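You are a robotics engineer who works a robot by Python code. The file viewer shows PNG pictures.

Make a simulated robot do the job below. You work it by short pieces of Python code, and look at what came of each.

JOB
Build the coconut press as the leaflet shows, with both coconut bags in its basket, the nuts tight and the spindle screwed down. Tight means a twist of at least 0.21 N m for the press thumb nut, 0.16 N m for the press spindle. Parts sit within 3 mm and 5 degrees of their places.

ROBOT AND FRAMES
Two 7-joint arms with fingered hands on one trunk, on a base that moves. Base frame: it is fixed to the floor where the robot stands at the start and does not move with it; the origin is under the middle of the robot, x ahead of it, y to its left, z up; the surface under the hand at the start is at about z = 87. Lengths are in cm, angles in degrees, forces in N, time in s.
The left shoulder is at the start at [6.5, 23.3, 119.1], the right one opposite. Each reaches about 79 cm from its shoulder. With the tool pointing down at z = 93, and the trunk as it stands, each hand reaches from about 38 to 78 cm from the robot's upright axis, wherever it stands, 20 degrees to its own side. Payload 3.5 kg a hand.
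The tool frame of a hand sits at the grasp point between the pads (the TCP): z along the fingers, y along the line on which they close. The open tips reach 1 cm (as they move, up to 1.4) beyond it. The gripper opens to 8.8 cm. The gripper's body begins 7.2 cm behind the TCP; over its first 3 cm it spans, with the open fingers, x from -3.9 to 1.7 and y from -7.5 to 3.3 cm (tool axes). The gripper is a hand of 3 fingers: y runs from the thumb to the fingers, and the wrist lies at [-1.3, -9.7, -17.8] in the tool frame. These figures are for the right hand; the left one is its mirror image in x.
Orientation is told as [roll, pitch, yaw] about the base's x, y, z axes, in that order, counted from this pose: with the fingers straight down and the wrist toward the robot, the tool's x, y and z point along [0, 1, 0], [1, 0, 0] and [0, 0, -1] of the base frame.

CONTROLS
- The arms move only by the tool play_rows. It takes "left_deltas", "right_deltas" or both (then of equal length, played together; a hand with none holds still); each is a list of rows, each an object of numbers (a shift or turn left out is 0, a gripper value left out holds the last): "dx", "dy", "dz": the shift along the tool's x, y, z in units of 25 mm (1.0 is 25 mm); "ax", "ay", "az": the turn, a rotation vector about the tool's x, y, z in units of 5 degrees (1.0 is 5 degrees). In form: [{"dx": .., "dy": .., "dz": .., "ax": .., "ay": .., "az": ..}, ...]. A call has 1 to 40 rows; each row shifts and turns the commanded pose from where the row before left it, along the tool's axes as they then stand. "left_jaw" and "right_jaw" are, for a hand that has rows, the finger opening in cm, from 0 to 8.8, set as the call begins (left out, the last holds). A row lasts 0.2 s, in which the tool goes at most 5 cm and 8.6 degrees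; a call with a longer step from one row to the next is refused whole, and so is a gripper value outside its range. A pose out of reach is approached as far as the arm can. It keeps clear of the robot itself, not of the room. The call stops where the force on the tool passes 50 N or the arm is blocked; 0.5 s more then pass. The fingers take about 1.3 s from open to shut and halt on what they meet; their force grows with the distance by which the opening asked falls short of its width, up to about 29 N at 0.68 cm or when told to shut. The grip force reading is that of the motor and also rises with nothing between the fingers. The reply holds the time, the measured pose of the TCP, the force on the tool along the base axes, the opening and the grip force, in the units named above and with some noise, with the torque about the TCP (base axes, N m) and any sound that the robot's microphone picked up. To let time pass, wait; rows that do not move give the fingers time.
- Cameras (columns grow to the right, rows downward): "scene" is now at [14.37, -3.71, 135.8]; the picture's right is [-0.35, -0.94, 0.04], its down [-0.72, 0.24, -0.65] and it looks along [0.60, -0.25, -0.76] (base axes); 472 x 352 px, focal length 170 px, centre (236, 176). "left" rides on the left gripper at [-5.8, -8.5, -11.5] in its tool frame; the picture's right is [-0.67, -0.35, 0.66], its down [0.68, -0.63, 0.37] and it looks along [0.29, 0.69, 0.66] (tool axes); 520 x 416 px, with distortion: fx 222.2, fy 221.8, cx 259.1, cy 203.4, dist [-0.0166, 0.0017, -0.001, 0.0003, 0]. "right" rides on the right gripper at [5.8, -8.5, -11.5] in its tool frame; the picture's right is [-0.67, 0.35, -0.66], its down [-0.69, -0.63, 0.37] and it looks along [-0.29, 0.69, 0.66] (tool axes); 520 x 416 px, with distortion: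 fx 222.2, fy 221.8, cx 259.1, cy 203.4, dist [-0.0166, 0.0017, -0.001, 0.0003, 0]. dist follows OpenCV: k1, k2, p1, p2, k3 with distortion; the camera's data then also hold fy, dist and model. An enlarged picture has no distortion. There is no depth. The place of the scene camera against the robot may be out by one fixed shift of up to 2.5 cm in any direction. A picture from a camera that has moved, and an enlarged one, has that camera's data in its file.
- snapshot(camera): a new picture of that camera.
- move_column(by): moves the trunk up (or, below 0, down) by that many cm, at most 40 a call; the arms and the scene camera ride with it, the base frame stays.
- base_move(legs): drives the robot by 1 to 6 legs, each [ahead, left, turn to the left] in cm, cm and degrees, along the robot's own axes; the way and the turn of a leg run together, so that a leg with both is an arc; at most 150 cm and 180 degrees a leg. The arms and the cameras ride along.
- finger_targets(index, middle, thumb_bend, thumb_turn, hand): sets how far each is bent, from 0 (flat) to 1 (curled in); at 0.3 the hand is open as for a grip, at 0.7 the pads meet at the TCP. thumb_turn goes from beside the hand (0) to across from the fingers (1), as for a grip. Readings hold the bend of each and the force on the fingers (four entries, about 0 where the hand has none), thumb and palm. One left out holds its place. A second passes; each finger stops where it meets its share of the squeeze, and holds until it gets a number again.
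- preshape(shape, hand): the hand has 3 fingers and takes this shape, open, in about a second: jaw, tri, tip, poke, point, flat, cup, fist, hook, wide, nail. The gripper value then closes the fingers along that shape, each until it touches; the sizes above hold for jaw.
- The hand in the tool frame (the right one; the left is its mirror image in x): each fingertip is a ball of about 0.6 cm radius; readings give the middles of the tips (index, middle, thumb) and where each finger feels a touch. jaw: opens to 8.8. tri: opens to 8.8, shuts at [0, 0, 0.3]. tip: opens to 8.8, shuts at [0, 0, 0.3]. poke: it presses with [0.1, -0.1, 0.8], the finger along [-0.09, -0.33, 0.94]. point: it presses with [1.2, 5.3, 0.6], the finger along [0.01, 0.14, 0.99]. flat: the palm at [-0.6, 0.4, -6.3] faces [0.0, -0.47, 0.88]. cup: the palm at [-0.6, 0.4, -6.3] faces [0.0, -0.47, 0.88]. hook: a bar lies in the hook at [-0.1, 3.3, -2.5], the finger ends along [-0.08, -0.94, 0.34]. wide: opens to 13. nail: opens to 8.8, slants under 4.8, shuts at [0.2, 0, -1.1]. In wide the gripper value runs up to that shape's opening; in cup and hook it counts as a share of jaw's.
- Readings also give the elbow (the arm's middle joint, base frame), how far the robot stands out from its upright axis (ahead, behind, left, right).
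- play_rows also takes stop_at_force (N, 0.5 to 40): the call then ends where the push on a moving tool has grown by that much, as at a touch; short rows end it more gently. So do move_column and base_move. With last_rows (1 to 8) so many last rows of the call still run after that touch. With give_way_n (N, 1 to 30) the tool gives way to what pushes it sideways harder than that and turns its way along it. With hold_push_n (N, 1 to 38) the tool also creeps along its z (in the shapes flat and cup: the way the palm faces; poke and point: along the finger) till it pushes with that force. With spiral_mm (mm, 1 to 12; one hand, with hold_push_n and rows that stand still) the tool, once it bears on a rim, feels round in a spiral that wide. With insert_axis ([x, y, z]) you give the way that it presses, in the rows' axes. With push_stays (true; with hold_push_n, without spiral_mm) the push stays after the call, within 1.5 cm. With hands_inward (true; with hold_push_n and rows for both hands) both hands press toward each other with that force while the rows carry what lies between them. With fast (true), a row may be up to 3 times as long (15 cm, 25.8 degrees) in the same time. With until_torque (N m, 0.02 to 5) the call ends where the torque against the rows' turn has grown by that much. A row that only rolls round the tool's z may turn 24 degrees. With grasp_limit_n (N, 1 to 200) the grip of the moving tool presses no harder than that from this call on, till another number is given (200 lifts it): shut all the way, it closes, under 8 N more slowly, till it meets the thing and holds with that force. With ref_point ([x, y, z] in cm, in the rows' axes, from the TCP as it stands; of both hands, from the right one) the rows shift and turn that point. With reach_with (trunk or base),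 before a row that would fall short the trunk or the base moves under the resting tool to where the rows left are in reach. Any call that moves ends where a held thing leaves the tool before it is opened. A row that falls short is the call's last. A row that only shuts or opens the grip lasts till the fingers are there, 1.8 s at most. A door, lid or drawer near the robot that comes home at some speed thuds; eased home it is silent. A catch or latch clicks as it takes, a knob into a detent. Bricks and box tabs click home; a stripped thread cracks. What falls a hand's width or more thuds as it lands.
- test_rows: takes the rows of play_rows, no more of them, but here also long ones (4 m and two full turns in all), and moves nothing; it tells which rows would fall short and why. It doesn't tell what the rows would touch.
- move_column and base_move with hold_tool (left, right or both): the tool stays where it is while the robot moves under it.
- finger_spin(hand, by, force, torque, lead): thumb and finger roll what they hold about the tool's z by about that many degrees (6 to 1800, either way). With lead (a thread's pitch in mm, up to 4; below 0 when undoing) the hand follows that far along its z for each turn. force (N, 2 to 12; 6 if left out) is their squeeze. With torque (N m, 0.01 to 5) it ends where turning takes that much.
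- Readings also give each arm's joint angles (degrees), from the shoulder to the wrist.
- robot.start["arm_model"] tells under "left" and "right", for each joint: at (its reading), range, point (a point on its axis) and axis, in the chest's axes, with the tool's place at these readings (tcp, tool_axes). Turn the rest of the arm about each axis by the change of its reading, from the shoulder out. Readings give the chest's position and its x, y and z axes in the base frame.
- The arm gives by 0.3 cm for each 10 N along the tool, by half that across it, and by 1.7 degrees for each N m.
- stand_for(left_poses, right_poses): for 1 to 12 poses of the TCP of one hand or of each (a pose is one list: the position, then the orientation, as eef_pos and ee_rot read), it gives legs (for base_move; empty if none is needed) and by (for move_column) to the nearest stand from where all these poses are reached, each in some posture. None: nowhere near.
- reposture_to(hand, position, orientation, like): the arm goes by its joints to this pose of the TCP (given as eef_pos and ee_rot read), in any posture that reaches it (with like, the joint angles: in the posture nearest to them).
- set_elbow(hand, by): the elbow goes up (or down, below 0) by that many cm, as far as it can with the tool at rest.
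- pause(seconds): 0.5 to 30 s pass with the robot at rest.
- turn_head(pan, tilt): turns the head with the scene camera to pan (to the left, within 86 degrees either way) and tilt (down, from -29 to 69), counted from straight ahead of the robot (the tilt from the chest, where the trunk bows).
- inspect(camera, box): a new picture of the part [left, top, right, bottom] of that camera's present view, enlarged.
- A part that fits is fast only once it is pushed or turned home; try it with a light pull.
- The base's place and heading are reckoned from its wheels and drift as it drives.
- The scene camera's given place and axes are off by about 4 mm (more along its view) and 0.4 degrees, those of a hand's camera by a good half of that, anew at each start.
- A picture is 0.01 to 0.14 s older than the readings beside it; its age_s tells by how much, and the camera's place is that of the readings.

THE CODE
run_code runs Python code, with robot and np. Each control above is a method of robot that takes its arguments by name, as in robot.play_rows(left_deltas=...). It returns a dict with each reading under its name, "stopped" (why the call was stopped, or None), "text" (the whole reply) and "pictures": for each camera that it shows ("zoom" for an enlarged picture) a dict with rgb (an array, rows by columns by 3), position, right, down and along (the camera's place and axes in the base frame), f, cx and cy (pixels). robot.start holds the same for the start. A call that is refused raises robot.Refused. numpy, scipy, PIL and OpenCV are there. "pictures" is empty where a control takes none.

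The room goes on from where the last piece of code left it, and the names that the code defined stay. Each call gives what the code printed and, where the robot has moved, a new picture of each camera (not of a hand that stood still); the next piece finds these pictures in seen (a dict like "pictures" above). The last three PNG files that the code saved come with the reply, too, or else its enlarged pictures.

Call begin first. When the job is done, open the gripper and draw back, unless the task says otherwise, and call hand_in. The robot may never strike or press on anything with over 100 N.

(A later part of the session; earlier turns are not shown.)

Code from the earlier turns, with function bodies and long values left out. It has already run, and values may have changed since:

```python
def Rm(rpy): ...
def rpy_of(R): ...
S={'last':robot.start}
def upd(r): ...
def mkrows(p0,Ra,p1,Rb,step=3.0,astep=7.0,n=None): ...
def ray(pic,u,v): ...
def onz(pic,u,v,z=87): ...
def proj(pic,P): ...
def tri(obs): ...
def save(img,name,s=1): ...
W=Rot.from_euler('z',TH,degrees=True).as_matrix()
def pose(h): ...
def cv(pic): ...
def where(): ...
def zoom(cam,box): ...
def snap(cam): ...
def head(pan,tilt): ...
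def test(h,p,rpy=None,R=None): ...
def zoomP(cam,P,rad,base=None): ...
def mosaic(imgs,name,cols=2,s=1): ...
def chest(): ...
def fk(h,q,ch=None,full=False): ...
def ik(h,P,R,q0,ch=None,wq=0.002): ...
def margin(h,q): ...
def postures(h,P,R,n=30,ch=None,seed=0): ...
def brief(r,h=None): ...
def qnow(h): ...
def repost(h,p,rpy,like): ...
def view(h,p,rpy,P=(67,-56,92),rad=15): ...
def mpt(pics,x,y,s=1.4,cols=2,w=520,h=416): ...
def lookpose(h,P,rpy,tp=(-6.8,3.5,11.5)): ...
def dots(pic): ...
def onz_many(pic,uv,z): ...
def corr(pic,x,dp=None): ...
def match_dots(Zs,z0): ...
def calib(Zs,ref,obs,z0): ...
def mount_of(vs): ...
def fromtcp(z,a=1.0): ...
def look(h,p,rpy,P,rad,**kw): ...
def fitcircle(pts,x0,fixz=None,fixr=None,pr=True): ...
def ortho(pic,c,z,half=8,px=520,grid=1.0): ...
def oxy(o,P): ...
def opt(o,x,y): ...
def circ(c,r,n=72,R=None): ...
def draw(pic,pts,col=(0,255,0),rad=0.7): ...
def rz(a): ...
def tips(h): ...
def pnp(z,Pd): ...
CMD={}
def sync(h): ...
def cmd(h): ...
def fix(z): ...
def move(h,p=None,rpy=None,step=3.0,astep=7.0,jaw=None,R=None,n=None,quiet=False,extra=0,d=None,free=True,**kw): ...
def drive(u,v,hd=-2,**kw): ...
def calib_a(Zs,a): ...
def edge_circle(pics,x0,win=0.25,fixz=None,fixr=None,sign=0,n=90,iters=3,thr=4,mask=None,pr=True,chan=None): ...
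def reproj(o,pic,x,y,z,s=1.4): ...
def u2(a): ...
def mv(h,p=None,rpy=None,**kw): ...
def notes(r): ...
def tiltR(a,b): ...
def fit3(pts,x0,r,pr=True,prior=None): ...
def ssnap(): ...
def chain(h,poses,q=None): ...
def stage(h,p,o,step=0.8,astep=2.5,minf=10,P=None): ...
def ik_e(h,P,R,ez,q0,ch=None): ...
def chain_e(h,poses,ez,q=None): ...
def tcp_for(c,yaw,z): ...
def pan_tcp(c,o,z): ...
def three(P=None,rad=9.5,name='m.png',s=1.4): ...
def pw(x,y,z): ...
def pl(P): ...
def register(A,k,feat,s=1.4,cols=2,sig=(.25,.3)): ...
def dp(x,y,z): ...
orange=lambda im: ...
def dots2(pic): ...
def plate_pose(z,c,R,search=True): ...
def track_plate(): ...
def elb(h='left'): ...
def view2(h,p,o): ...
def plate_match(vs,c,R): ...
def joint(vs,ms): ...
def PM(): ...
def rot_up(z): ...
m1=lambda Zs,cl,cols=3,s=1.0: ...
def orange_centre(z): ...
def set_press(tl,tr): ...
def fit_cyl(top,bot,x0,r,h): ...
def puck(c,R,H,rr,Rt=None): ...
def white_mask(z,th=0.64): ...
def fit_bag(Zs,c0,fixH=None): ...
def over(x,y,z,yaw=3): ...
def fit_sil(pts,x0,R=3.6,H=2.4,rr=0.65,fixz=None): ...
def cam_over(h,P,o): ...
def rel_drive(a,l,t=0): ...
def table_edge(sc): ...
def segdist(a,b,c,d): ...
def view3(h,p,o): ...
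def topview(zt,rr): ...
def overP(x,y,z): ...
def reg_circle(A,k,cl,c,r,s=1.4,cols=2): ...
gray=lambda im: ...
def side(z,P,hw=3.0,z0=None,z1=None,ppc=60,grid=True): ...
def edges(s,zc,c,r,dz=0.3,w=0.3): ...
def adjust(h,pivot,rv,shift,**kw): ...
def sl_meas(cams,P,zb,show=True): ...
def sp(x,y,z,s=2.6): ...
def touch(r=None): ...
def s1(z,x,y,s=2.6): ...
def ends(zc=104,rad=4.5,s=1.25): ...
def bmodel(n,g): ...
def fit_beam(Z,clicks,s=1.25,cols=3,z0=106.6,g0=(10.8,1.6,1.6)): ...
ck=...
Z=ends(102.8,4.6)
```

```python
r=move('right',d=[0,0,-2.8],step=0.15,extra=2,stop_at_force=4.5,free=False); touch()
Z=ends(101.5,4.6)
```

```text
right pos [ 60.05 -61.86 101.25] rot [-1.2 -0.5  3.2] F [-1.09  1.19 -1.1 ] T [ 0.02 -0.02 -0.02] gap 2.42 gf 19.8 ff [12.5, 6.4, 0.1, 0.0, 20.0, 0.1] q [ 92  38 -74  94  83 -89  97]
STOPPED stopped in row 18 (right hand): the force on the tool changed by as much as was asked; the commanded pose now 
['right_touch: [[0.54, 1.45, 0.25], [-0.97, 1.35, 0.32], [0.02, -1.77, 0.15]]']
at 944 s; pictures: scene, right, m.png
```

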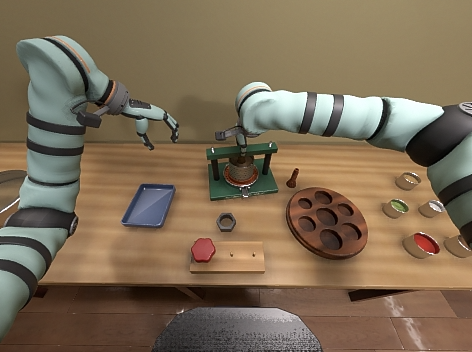

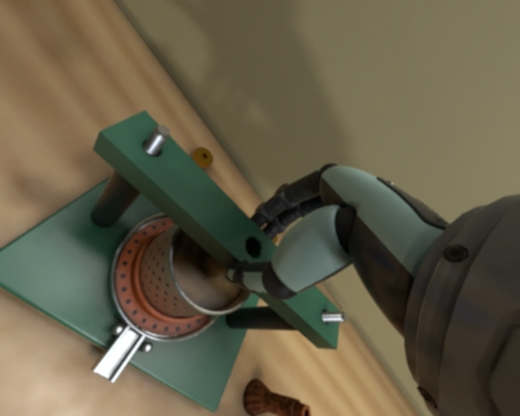

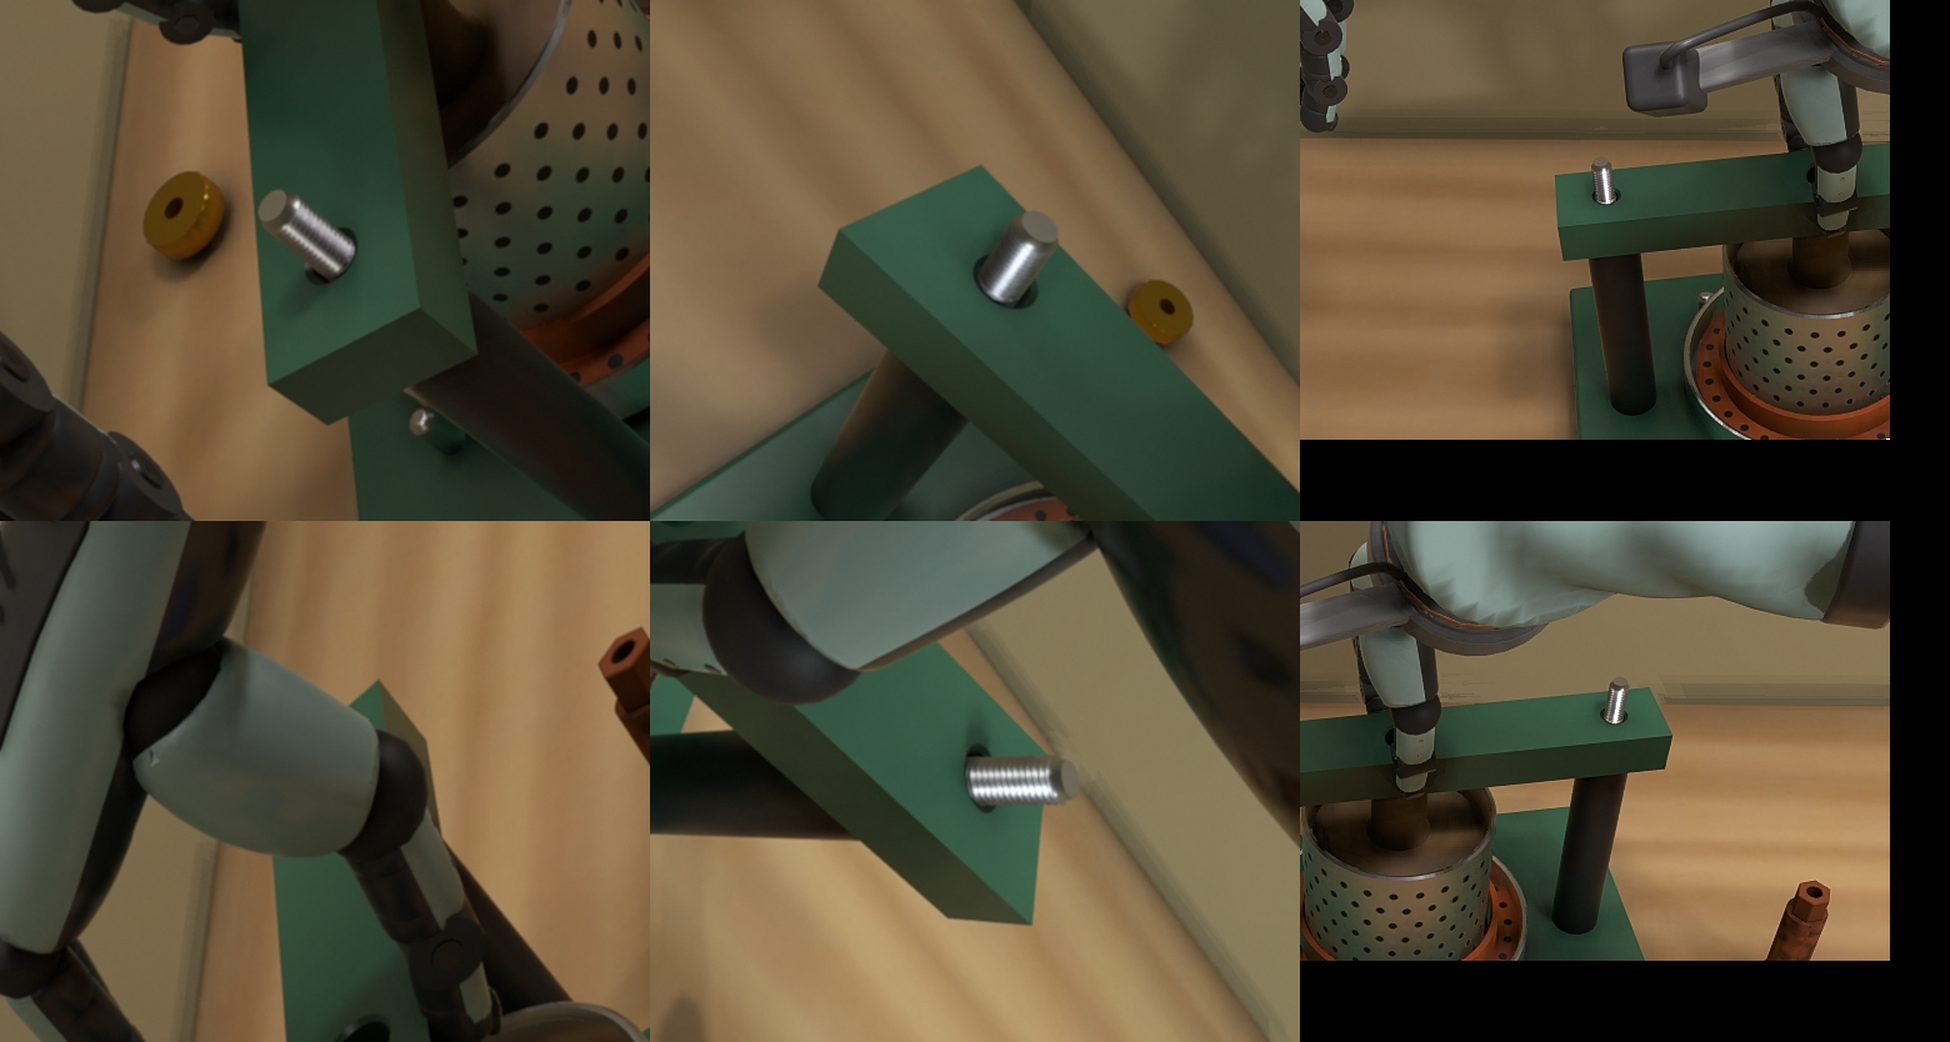

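```python
r=move('right',jaw=5.5,n=1,extra=4,free=False)
r=move('right',d=[0,0,7],step=1.0,stop_at_force=5,extra=1)
assert not r['stopped']
mv('right',pw(-4,-17,109),[0,0,45],extra=2)
A=three(pw(0,0,99),13)
```

```text
right pos [ 59.96 -62.05 101.05] rot [-1.2 -0.3  3.2] F [ 0.69 -0.7  -1.1 ] T [0.01 0.   0.  ] gap 5.36 gf 0.1 ff [0.0, 0.0, 0.1, 0.1, 0.0, 0.0] q [ 92  38 -74  94  83 -89  97]
right pos [ 60.03 -61.85 108.32] rot [-1.2 -0.3  3.2] F [0.15 0.16 0.7 ] T [ 0.03 -0.01  0.03] gap 5.36 gf 0.0 ff [0.1, 0.0, 0.1, 0.0, 0.0, 0.0] q [ 99  40 -71  93  93 -94  95]
at 951 s; pictures: scene, right, m.png
```

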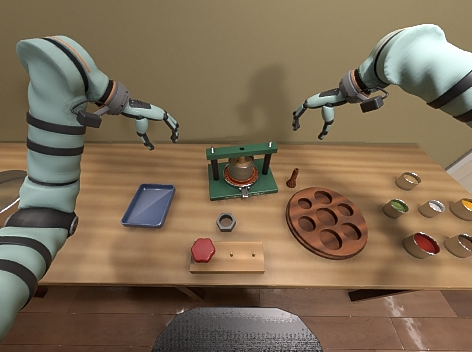

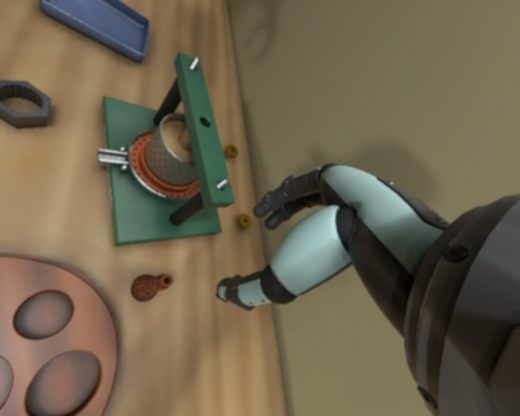

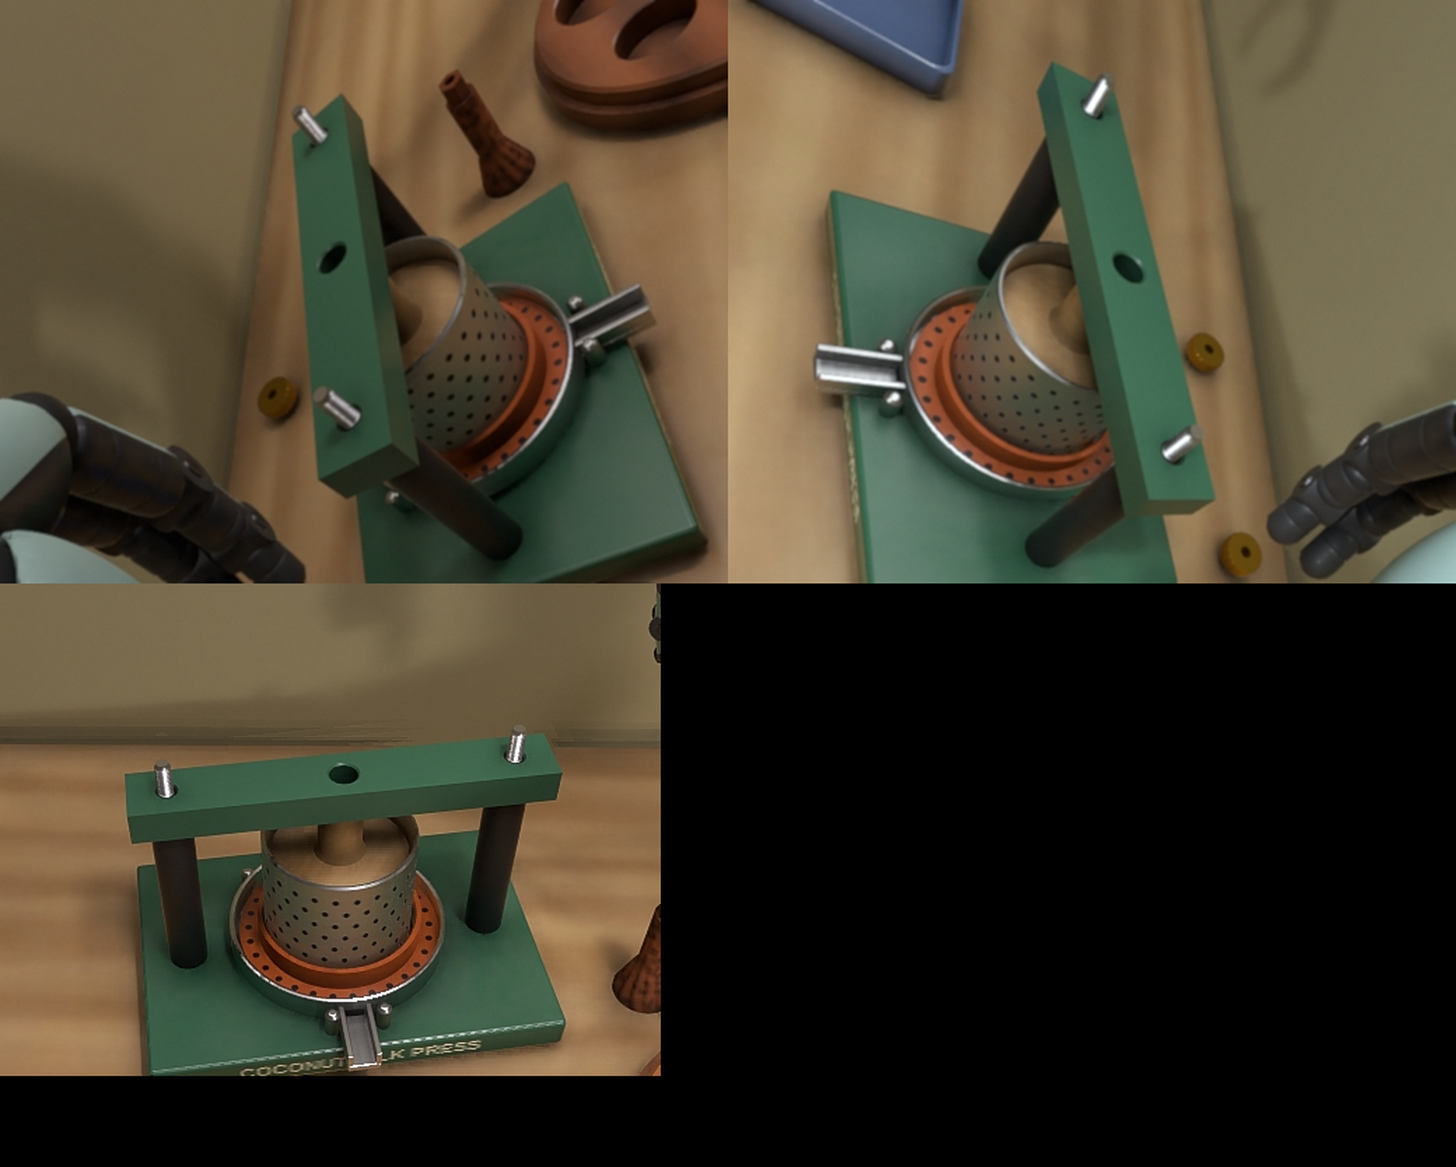

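```python
B=[fix(zoomP(c,pw(14.5,y,88.3),4)) for y in (-9.6,6.6) for c in ('left','right','scene')]
mosaic(B,'m.png',3,1.2)
for yaw in (50,60,70,80):
    chain('right',[(pw(8,-14,105),[0,0,yaw]),(pw(14.3,-9.6,88.2),[0,0,yaw])])
for yaw in (-50,-60,-70,-80):
    chain('left',[(pw(8,14,105),[0,0,yaw]),(pw(15.4,6.6,88.2),[0,0,yaw])])
print(S['last']['text'])
```

```text
[ 68.26 -75.46 105.  ] [0, 0, 50] [ 85.  41. -52.  54. 118. -82.  -6.] 0.01 46 elb [ 36. -92. 118.] wr [ 63. -84. 123.]
[ 74.37 -70.8   88.2 ] [0, 0, 50] [ 83.  14. -59.  11. 120. -59. -41.] 2.07 9 elb [ 38. -79. 112.] wr [ 66. -79. 106.]
[ 68.26 -75.46 105.  ] [0, 0, 60] [ 86.  37. -49.  45. 124. -89. -18.] 0.01 40 elb [ 37. -90. 118.] wr [ 64. -84. 123.]
[ 74.37 -70.8   88.2 ] [0, 0, 60] [ 83.  15. -59.  11. 124. -63. -51.] 3.05 9 elb [ 38. -79. 112.] wr [ 66. -79. 106.]
[ 68.26 -75.46 105.  ] [0, 0, 70] [ 89.  32. -46.  31. 129. -99. -30.] 0.03 29 elb [ 38. -87. 119.] wr [ 66. -85. 123.]
[ 74.37 -70.8   88.2 ] [0, 0, 70] [ 83.  15. -57.  11. 126. -67. -59.] 4.08 9 elb [ 38. -79. 112.] wr [ 66. -80. 106.]
[ 68.26 -75.46 105.  ] [0, 0, 80] [  95.   25.  -43.   12.  132. -108.  -45.] 0.52 10 elb [ 39. -82. 121.] wr [ 67. -85. 123.]
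[ 74.37 -70.8   88.2 ] [0, 0, 80] [ 83.  15. -55.  11. 127. -72. -66.] 5.13 9 elb [ 38. -79. 112.] wr [ 66. -80. 106.]
[ 67.11 -47.48 105.  ] [0, 0, -50] [  65.   25.   -8.   78.   86. -115.   24.] 0.0 48 elb [ 41. -28. 106.] wr [ 62. -39. 123.]
[ 74.8  -54.57  88.2 ] [0, 0, -50] [ 80.  10. -19.  14.  73. -62. -24.] 0.19 12 elb [ 42. -39. 112.] wr [ 69. -46. 106.]
[ 67.11 -47.48 105.  ] [0, 0, -60] [  67.   24.   -6.   73.   92. -117.   14.] 0.0 47 elb [ 41. -29. 107.] wr [ 63. -38. 123.]
[ 74.8  -54.57  88.2 ] [0, 0, -60] [ 81.  10. -19.  11.  80. -64. -36.] 1.04 9 elb [ 42. -39. 112.] wr [ 70. -45. 106.]
[ 67.11 -47.48 105.  ] [0, 0, -70] [  69.   23.   -4.   67.   97. -121.    5.] 0.01 43 elb [ 42. -30. 108.] wr [ 65. -38. 123.]
[ 74.8  -54.57  88.2 ] [0, 0, -70] [ 81.  11. -19.  11.  85. -68. -46.] 2.01 9 elb [ 42. -38. 112.] wr [ 70. -45. 106.]
[ 67.11 -47.48 105.  ] [0, 0, -80] [  72.   22.   -2.   60.  102. -126.   -4.] 0.01 38 elb [ 42. -31. 109.] wr [ 67. -38. 123.]
[ 74.8  -54.57  88.2 ] [0, 0, -80] [ 81.  11. -18.  11.  88. -72. -54.] 3.03 9 elb [ 42. -38. 112.] wr [ 70. -44. 106.]
time: 951.1
left_eef_pos: [38.38, -58.29, 108.02]
left_ee_rot: [0.1, 0.2, -82.6]
left_ft_force: [0.5, -0.7, 0.7]
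left_mean force: [-0.09, 0.32, -0.02]
left_ft_torque: [-0.02, 0.01, 0.0]
left_finger_gap: 4.37
left_finger_force: 0.1
left_shape: jaw
left_bend: [0.5, 0.49, 0.52, 1.0]
left_finger forces: [0.1, 0.0, 0.1, 0.0, 0.1, 0.1]
left_fingertips: [[-0.47, 2.78, 0.3], [0.96, 2.93, 0.41], [0.0, -2.92, 0.36]]
left_joint angles: [54.1, 36.1, -1.6, 104.7, 119.5, -136.6, 40.4]
left_elbow: [27.82, -32.89, 104.08]
right_eef_pos: [25.04, -93.74, 108.79]
right_ee_rot: [0.2, 0.1, 24.4]
right_ft_force: [0.0, -0.2, 0.5]
right_mean force: [-0.87, -0.05, 0.22]
right_ft_torque: [0.0, 0.01, 0.01]
right_finger_gap: 5.36
right_finger_force: 0.1
right_shape: jaw
right_bend: [0.45, 0.45, 0.46, 0.99]
right_finger forces: [0.1, 0.1, 0.0, 0.0, 0.0, 0.0]
right_fingertips: [[0.51, 3.34, 0.27], [-0.91, 3.29, 0.34], [0.02, -3.39, 0.18]]
right_joint angles: [77.5, 67.6, -50.7, 97.0, 118.7, -78.9, 17.6]
right_elbow: [-10.67, -105.47, 120.0]
right joints allow a turn about the tool's z of: [150.0, -60.0]
trunk travel left (down, up): [-25.2, 20.3]
robot x, y, heading: [-14.84, -52.82, -26.6]
stands out: [59.1, 25.1, 44.5, 52.2]
chest position: [-14.37, -53.1, 117.51]
chest axes: [[0.8881, -0.4456, -0.1132], [0.4485, 0.8938, -0.0002], [0.1013, -0.0506, 0.9936]]
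head pan, tilt: [0.1, 42.1]
at 951 s; pictures: m.png
```

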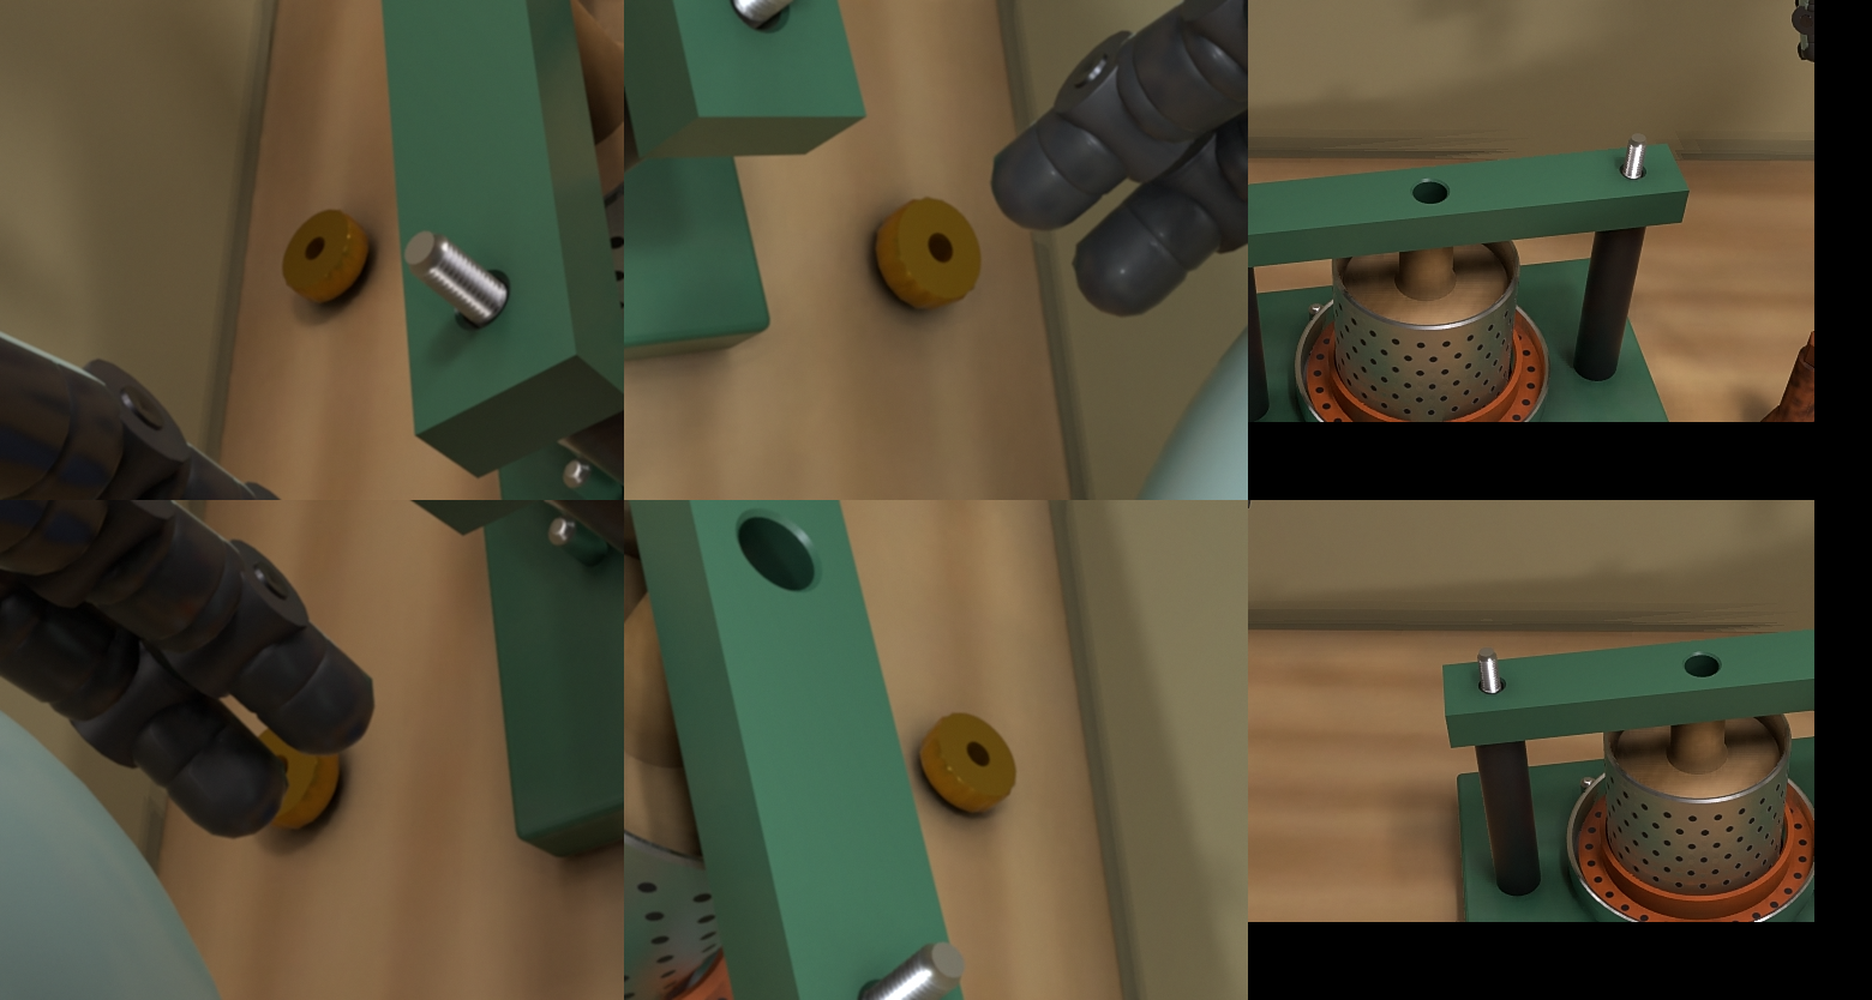

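```python
NR=tri([mpt(B,314,245,s=1.2,cols=3),mpt(B,940,247,s=1.2,cols=3)]); print(NR,pl(NR[0]))
NL=onz(*mpt(B,978,753,s=1.2,cols=3),z=NR[0][2]); print(pl(NL))
def bpose(p,rpy):
    R=W.T@Rm(rpy); return [float(x) for x in W.T@np.array(p,float)]+[float(x) for x in rpy_of(R)]
print(bpose(*[pose('right')[0],[0,0,45]]))
for yaw in (60,75):
    r=robot.stand_for(right_poses=[bpose(pw(14.3,-9.6,88.2),[0,0,yaw])]); print(r['text'][:300] if isinstance(r,dict) else r)
head(0,69); z=snap('scene'); mosaic([z],'m.png',1,2.2)
```

```text
(array([ 74.39, -70.8 ,  88.52]), [0.01, 0.01]) [14.32 -9.6  88.52]
[15.8   6.68 88.52]
[25.04, -93.74000000000001, 108.79, 0.0, 0.0, 24.50000000000001]
legs: [[7.5, -7.5, 0.0], [0.0, 0.0, 15.0]]
by: -10.0
legs: [[7.5, 0.0, 0.0], [0.0, 0.0, 30.0]]
by: 0.0
at 952 s; pictures: scene, m.png
```

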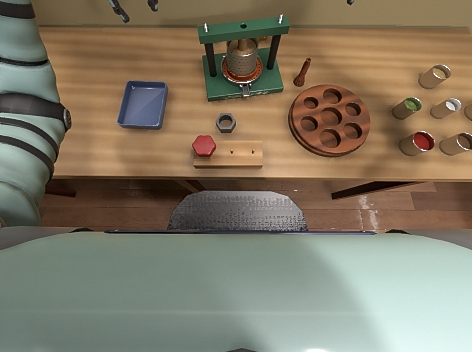

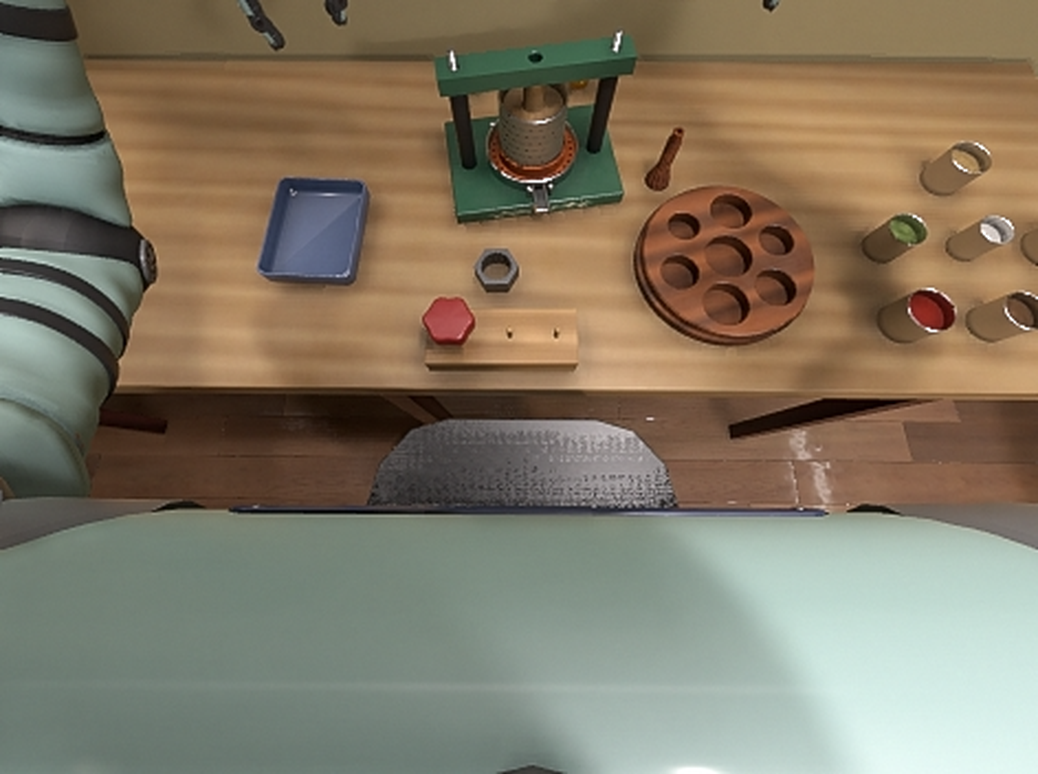

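```python
r=upd(robot.set_elbow(hand='left',by=14)); notes(r); elb('left'); CMD.clear()
c0=chest()
r=upd(robot.move_column(by=-8,hold_tool='both')); notes(r); where(); CMD.clear()
c1=chest(); print(c0[0],c1[0],np.degrees(np.arcsin(-c1[1][2,0]))); elb('left'); elb('right')
for yaw in (60,70):
    chain('right',[(pw(8,-14,105),[0,0,yaw]),(pw(14.3,-9.6,88.2),[0,0,yaw])])
    chain('left',[(pw(8,14,105),[0,0,-yaw]),(pw(15.7,6.7,88.2),[0,0,-yaw])])
z=snap('scene'); mosaic([z],'m.png',1,2.2)
```

```text
elbow [ 35.07 -11.01 118.29] [ 69.  70. -41. 106. 120. -83.  18.]
robot [  4.6  -54.67] -6.100000000000001 chest z 109.08 travel [-17.2, 28.3]
[  5.09 -54.82 117.58] [  8.36 -55.23 109.08] 12.392061249590515
elbow [ 37.35 -10.83 113.72] [ 86.  77. -40. 107. 133. -92.  26.]
elbow [  29.06 -103.    115.44] [ 93.  74. -48.  99. 130. -90.  26.]
[ 68.26 -75.46 105.  ] [0, 0, 60] [ 97.  46. -49.  57. 130. -97.  -5.] 0.01 34 elb [ 39. -93. 113.] wr [ 64. -84. 123.]
[ 74.37 -70.8   88.2 ] [0, 0, 60] [ 94.  22. -53.  19. 122. -80. -35.] 0.04 17 elb [ 42. -81. 107.] wr [ 71. -80. 106.]
[ 67.11 -47.48 105.  ] [0, 0, -60] [ 91.  55. -47.  80. 120. -91.  18.] 0.0 44 elb [ 44. -20. 112.] wr [ 63. -38. 123.]
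[ 75.1  -54.46  88.2 ] [0, 0, -60] [ 86.  31. -52.  47. 106. -72.  -8.] 0.01 45 elb [ 47. -31. 105.] wr [ 71. -45. 106.]
[ 68.26 -75.46 105.  ] [0, 0, 70] [  98.   42.  -47.   48.  136. -105.  -14.] 0.01 28 elb [ 40. -91. 113.] wr [ 66. -85. 123.]
[ 74.37 -70.8   88.2 ] [0, 0, 70] [ 96.  19. -54.  11. 130. -85. -47.] 1.0 9 elb [ 42. -80. 108.] wr [ 71. -80. 106.]
[ 67.11 -47.48 105.  ] [0, 0, -70] [ 91.  53. -45.  75. 127. -96.   7.] 0.0 37 elb [ 45. -21. 111.] wr [ 65. -38. 123.]
[ 75.1  -54.46  88.2 ] [0, 0, -70] [ 89.  27. -50.  36. 114. -78. -23.] 0.01 34 elb [ 47. -33. 105.] wr [ 73. -45. 106.]
at 956 s; pictures: scene, m.png
```

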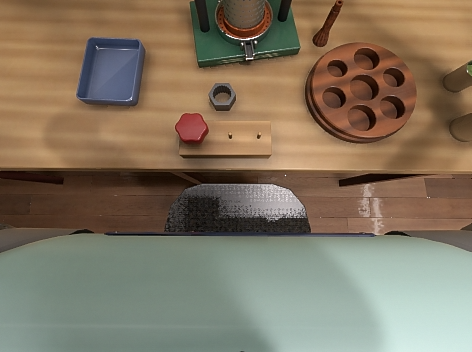

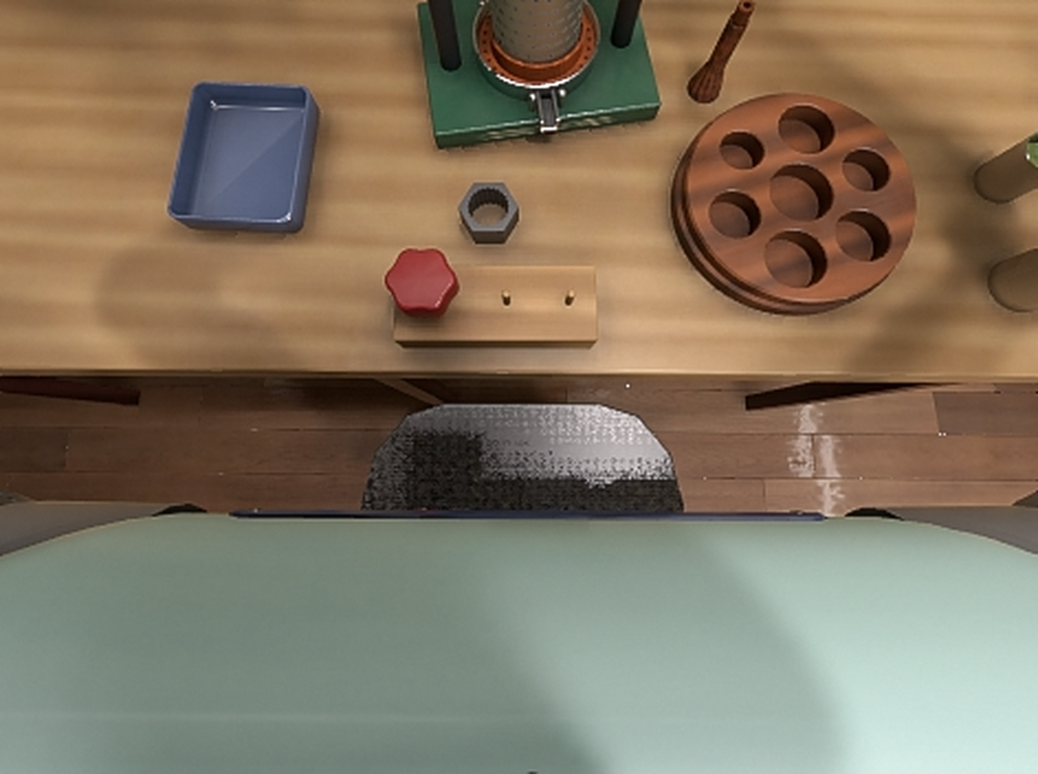

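```python
sc=ssnap()
chain('right',[([48,-80,108],[0,0,70]),([42,-76,106],[0,0,100])])
mv('right',[48,-80,108],[0,0,70]); r=move('right',[42,-76,106],[0,0,95],extra=2); elb('right')
zr=snap('right'); mosaic([zr,sc],'m.png',2,1.8)
```

```text
[ 48 -80 108] [0, 0, 70] [ 82.  82. -39. 108. 149. -93.   4.] 0.0 15 elb [  25. -106.  114.] wr [ 46. -90. 126.]
[ 42 -76 106] [0, 0, 100] [  80.   76.  -37.  114.  162. -102.  -11.] 0.0 2 elb [  27. -105.  113.] wr [ 45. -85. 124.]
right pos [ 42.13 -75.98 105.91] rot [-0.2  0.1 95.1] F [ 1.1  -0.66 -0.3 ] T [ 0.01 -0.03 -0.01] gap 5.36 gf 0.1 ff [0.0, 0.0, 0.0, 0.0, 0.0, 0.0] q [ 80  78 -37 116 159 -98  -8]
elbow [  26.03 -105.27  112.86] [ 80.  78. -37. 116. 159. -98.  -8.]
at 958 s; pictures: scene, right, m.png
```

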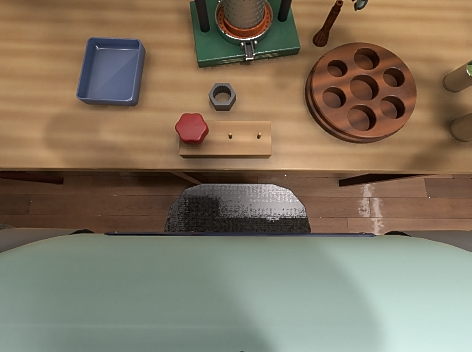

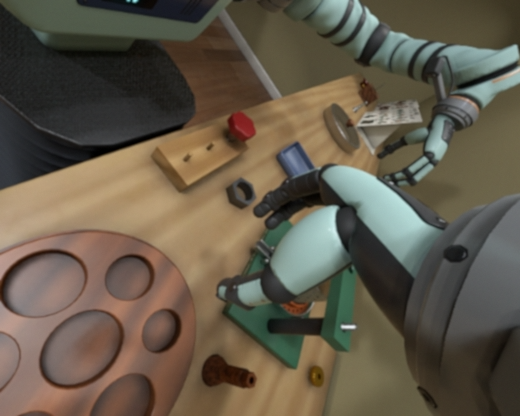

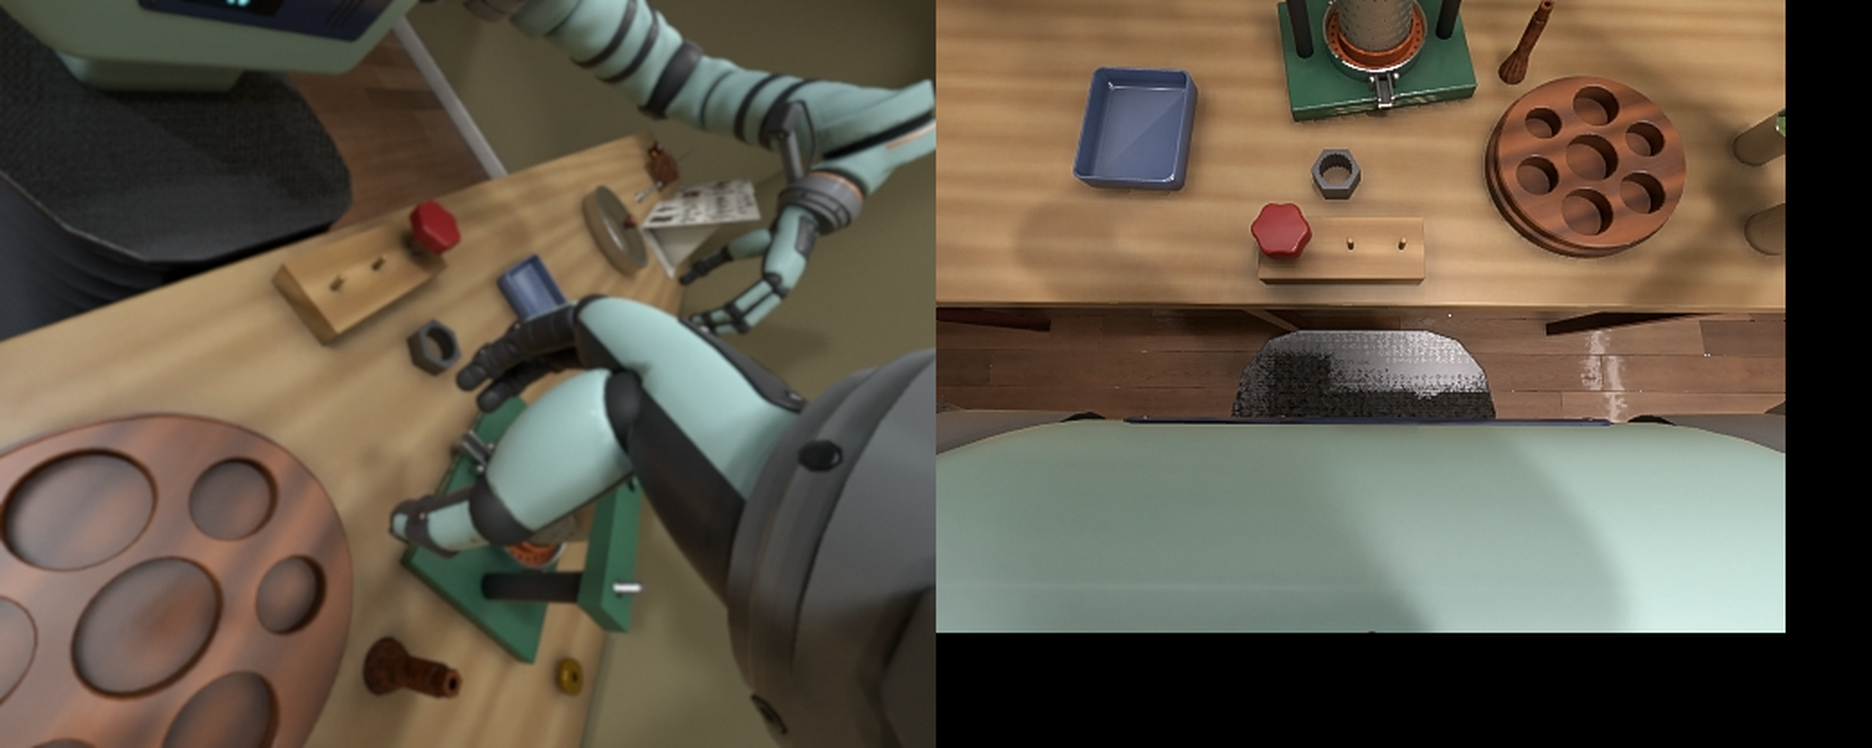

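```python
zr['cam']='right'; zr['tcp']=pose('right'); PP=[fix(zr),sc]
p,hd=where()
for a,b in (((225,257),(1429,330)),((328,228),(1298,330)),((160,263),(1462,342)),((350,205),(1268,340))):
    P,e=tri([mpt(PP,*a,s=1.8),mpt(PP,*b,s=1.8)]); print(rz(-hd)@(P-np.r_[p,0]),e)
for x in (1200,1360,1520): print(rz(-hd)@(onz(*mpt(PP,x,303,s=1.8),z=87.15)-np.r_[p,0]))
for x,y in ((150,293),(330,232)): print(rz(-hd)@(onz(*mpt(PP,x,y,s=1.8),z=87.15)-np.r_[p,0]))
for a,b in (((452,682),(1546,5)),): print(pl(tri([mpt(PP,*a,s=1.8),mpt(PP,*b,s=1.8)])[0]))
```

```text
robot [  4.6  -54.67] -6.100000000000001 chest z 109.08 travel [-17.2, 28.3]
[19.77 -7.61 84.68] [0.99, 0.99]
[19.29  8.64 80.76] [0.03, 0.03]
[ 18.31 -11.87  83.79] [0.93, 0.93]
[17.97 12.24 82.46] [0.19, 0.19]
[21.71 18.77 87.15]
[21.79  0.27 87.15]
[ 21.86 -18.24  87.15]
[ 22.51 -14.82  87.15]
[22.45  2.34 87.15]
[ -5.3  -17.54  94.78]
at 958 s; pictures: none, as the robot has not moved
```

```python
for x,y in ((1000,20),(1040,300),(1069,495)): print('wall',pl(onz(*mpt(B,x,y,s=1.2,cols=3),z=87.15)))
for x,y in ((1052,510),(1120,990)): print('wall',pl(onz(*mpt(B,x,y,s=1.2,cols=3),z=87.15)))
mv('right',[50,-80,108],[0,0,66])
r=upd(robot.move_column(by=-3,hold_tool='both')); notes(r); where(); CMD.clear()
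z=snap('scene')
head(0,30)
r=upd(robot.preshape(shape='tip',hand='right')); print([l for l in r['text'].split('\n') if l.startswith('right_')])
for yaw in (65,72):
    chain('right',[(pw(8,-14,105),[0,0,yaw]),(pw(14.3,-9.6,88.2),[0,0,yaw])])
mosaic([z,snap('right')],'m.png',2,1.8)
```

```text
wall [20.48 -1.85 87.15]
wall [ 18.96 -11.07  87.15]
wall [ 18.06 -16.8   87.15]
wall [23.86 19.4  87.15]
wall [20.59 -0.39 87.15]
robot [  4.6  -54.67] -6.100000000000001 chest z 106.18 travel [-14.2, 31.3]
['right_eef_pos: [18.84, -92.35, 107.96]', 'right_ee_rot: [0.0, -0.1, 45.2]', 'right_ft_force: [0.4, 0.4, -0.2]', 'right_ft_torque: [0.04, 0.01, 0.0]', 'right_finger_gap: 8.16', 'right_finger_force: 0.0', 'right_shape: tip', 'right_bend: [0.31, 0.92, 0.34, 0.98]', 'right_finger forces: [0.0, 0.1, 0.0, 0.0, 0.1, 0.1]', 'right_fingertips: [[0.16, 4.91, 0.11], [-0.7, -0.24, -3.81], [-0.03, -5.02, 0.11]]', 'right_joint angles: [90.6, 81.1, -39.8, 104.9, 149.6, -97.0, 10.6]', 'right_elbow: [-12.08, -108.04, 112.46]']
[ 68.26 -75.46 105.  ] [0, 0, 65] [ 103.   47.  -50.   54.  137. -103.   -6.] 0.01 27 elb [ 40. -92. 112.] wr [ 65. -85. 123.]
[ 74.37 -70.8   88.2 ] [0, 0, 65] [ 97.  27. -54.  27. 126. -85. -32.] 0.01 25 elb [ 43. -83. 105.] wr [ 71. -80. 106.]
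[ 68.26 -75.46 105.  ] [0, 0, 72] [ 104.   44.  -49.   48.  141. -109.  -12.] 0.01 23 elb [ 40. -91. 112.] wr [ 66. -85. 123.]
[ 74.37 -70.8   88.2 ] [0, 0, 72] [101.  21. -55.  12. 133. -91. -44.] 0.41 10 elb [ 43. -80. 106.] wr [ 72. -80. 106.]
at 964 s; pictures: scene, right, m.png
```

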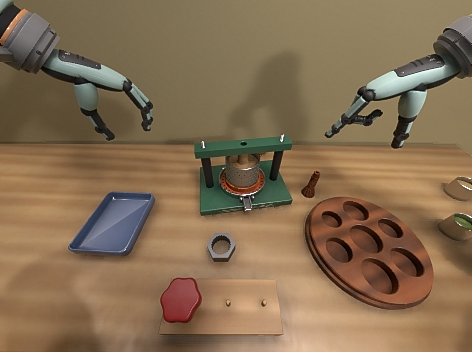

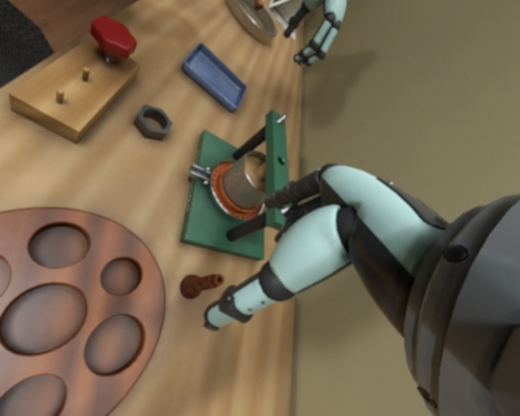

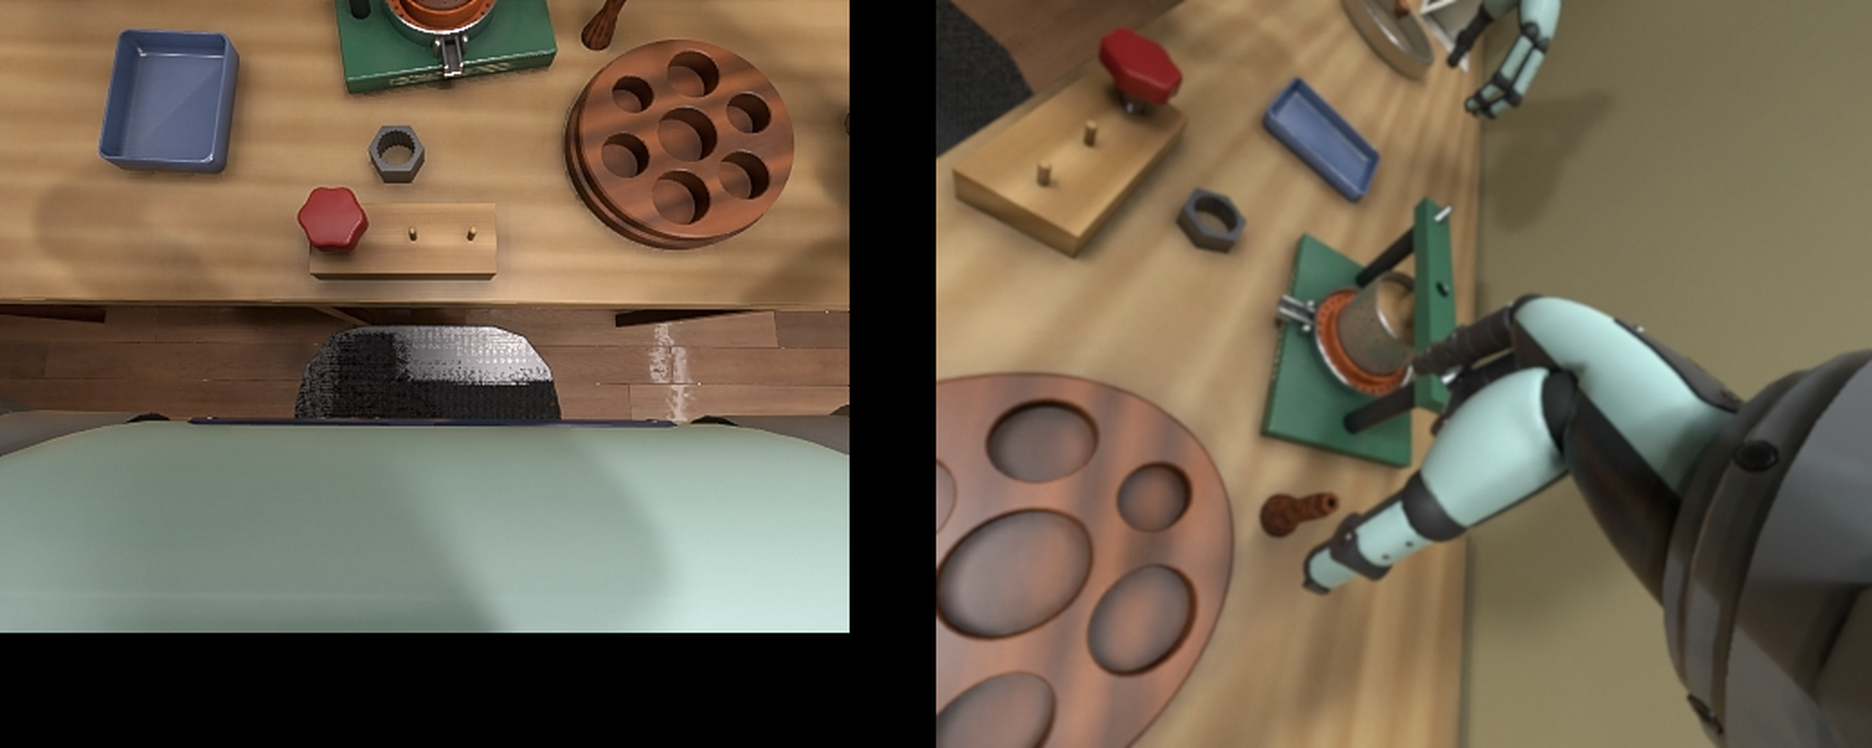

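```python
mv('right',pw(0,-18,109),[0,0,65],jaw=4.0)
mv('right',pw(10,-13,106),[0,0,65],step=2)
r=move('right',pw(14.3,-9.6,100),[0,0,65],step=1.0,stop_at_force=6,extra=1)
assert not r['stopped']
r=move('right',pw(14.3,-9.6,93),[0,0,65],step=1.0,stop_at_force=6,extra=2)
print(r['right_fingertips']); elb('right')
mv('left',pw(5,18,107),[0,0,-62],extra=1)
A=[fix(zoomP('right',NR[0],4)),fix(zoomP('left',pw(8,-11,97),14)),fix(zoomP('scene',pw(8,-11,97),16))]
mosaic(A,'m.png',2,1.4)
```

```text
right pos [ 74.06 -70.99 100.61] rot [-0.1  0.3 65.1] F [ 0.01 -0.32 -0.3 ] T [-0.01 -0.03  0.  ] gap 3.92 gf 0.1 ff [0.0, 0.0, 0.0, 0.1, 0.1, 0.1] q [ 112   24  -45   12  126 -102  -26]
  > right hand out of reach, approached as far as the arm can: row 9 (row 9: the arm is stretched; short by 0.9 cm and 0.0 degrees)
right pos [ 73.99 -71.    92.84] rot [ 0.1  0.1 65.1] F [0.69 0.15 0.9 ] T [0.01 0.   0.03] gap 3.92 gf 0.0 ff [0.1, 0.1, 0.0, 0.0, 0.0, 0.1] q [100  31 -53  34 128 -90 -24]
[[0.02, 2.65, 0.28], [-0.79, -0.34, -3.92], [0.0, -2.67, 0.38]]
elbow [ 42.22 -85.17 107.2 ] [100.  31. -53.  34. 128. -90. -24.]
at 979 s; pictures: scene, right, left, m.png
```

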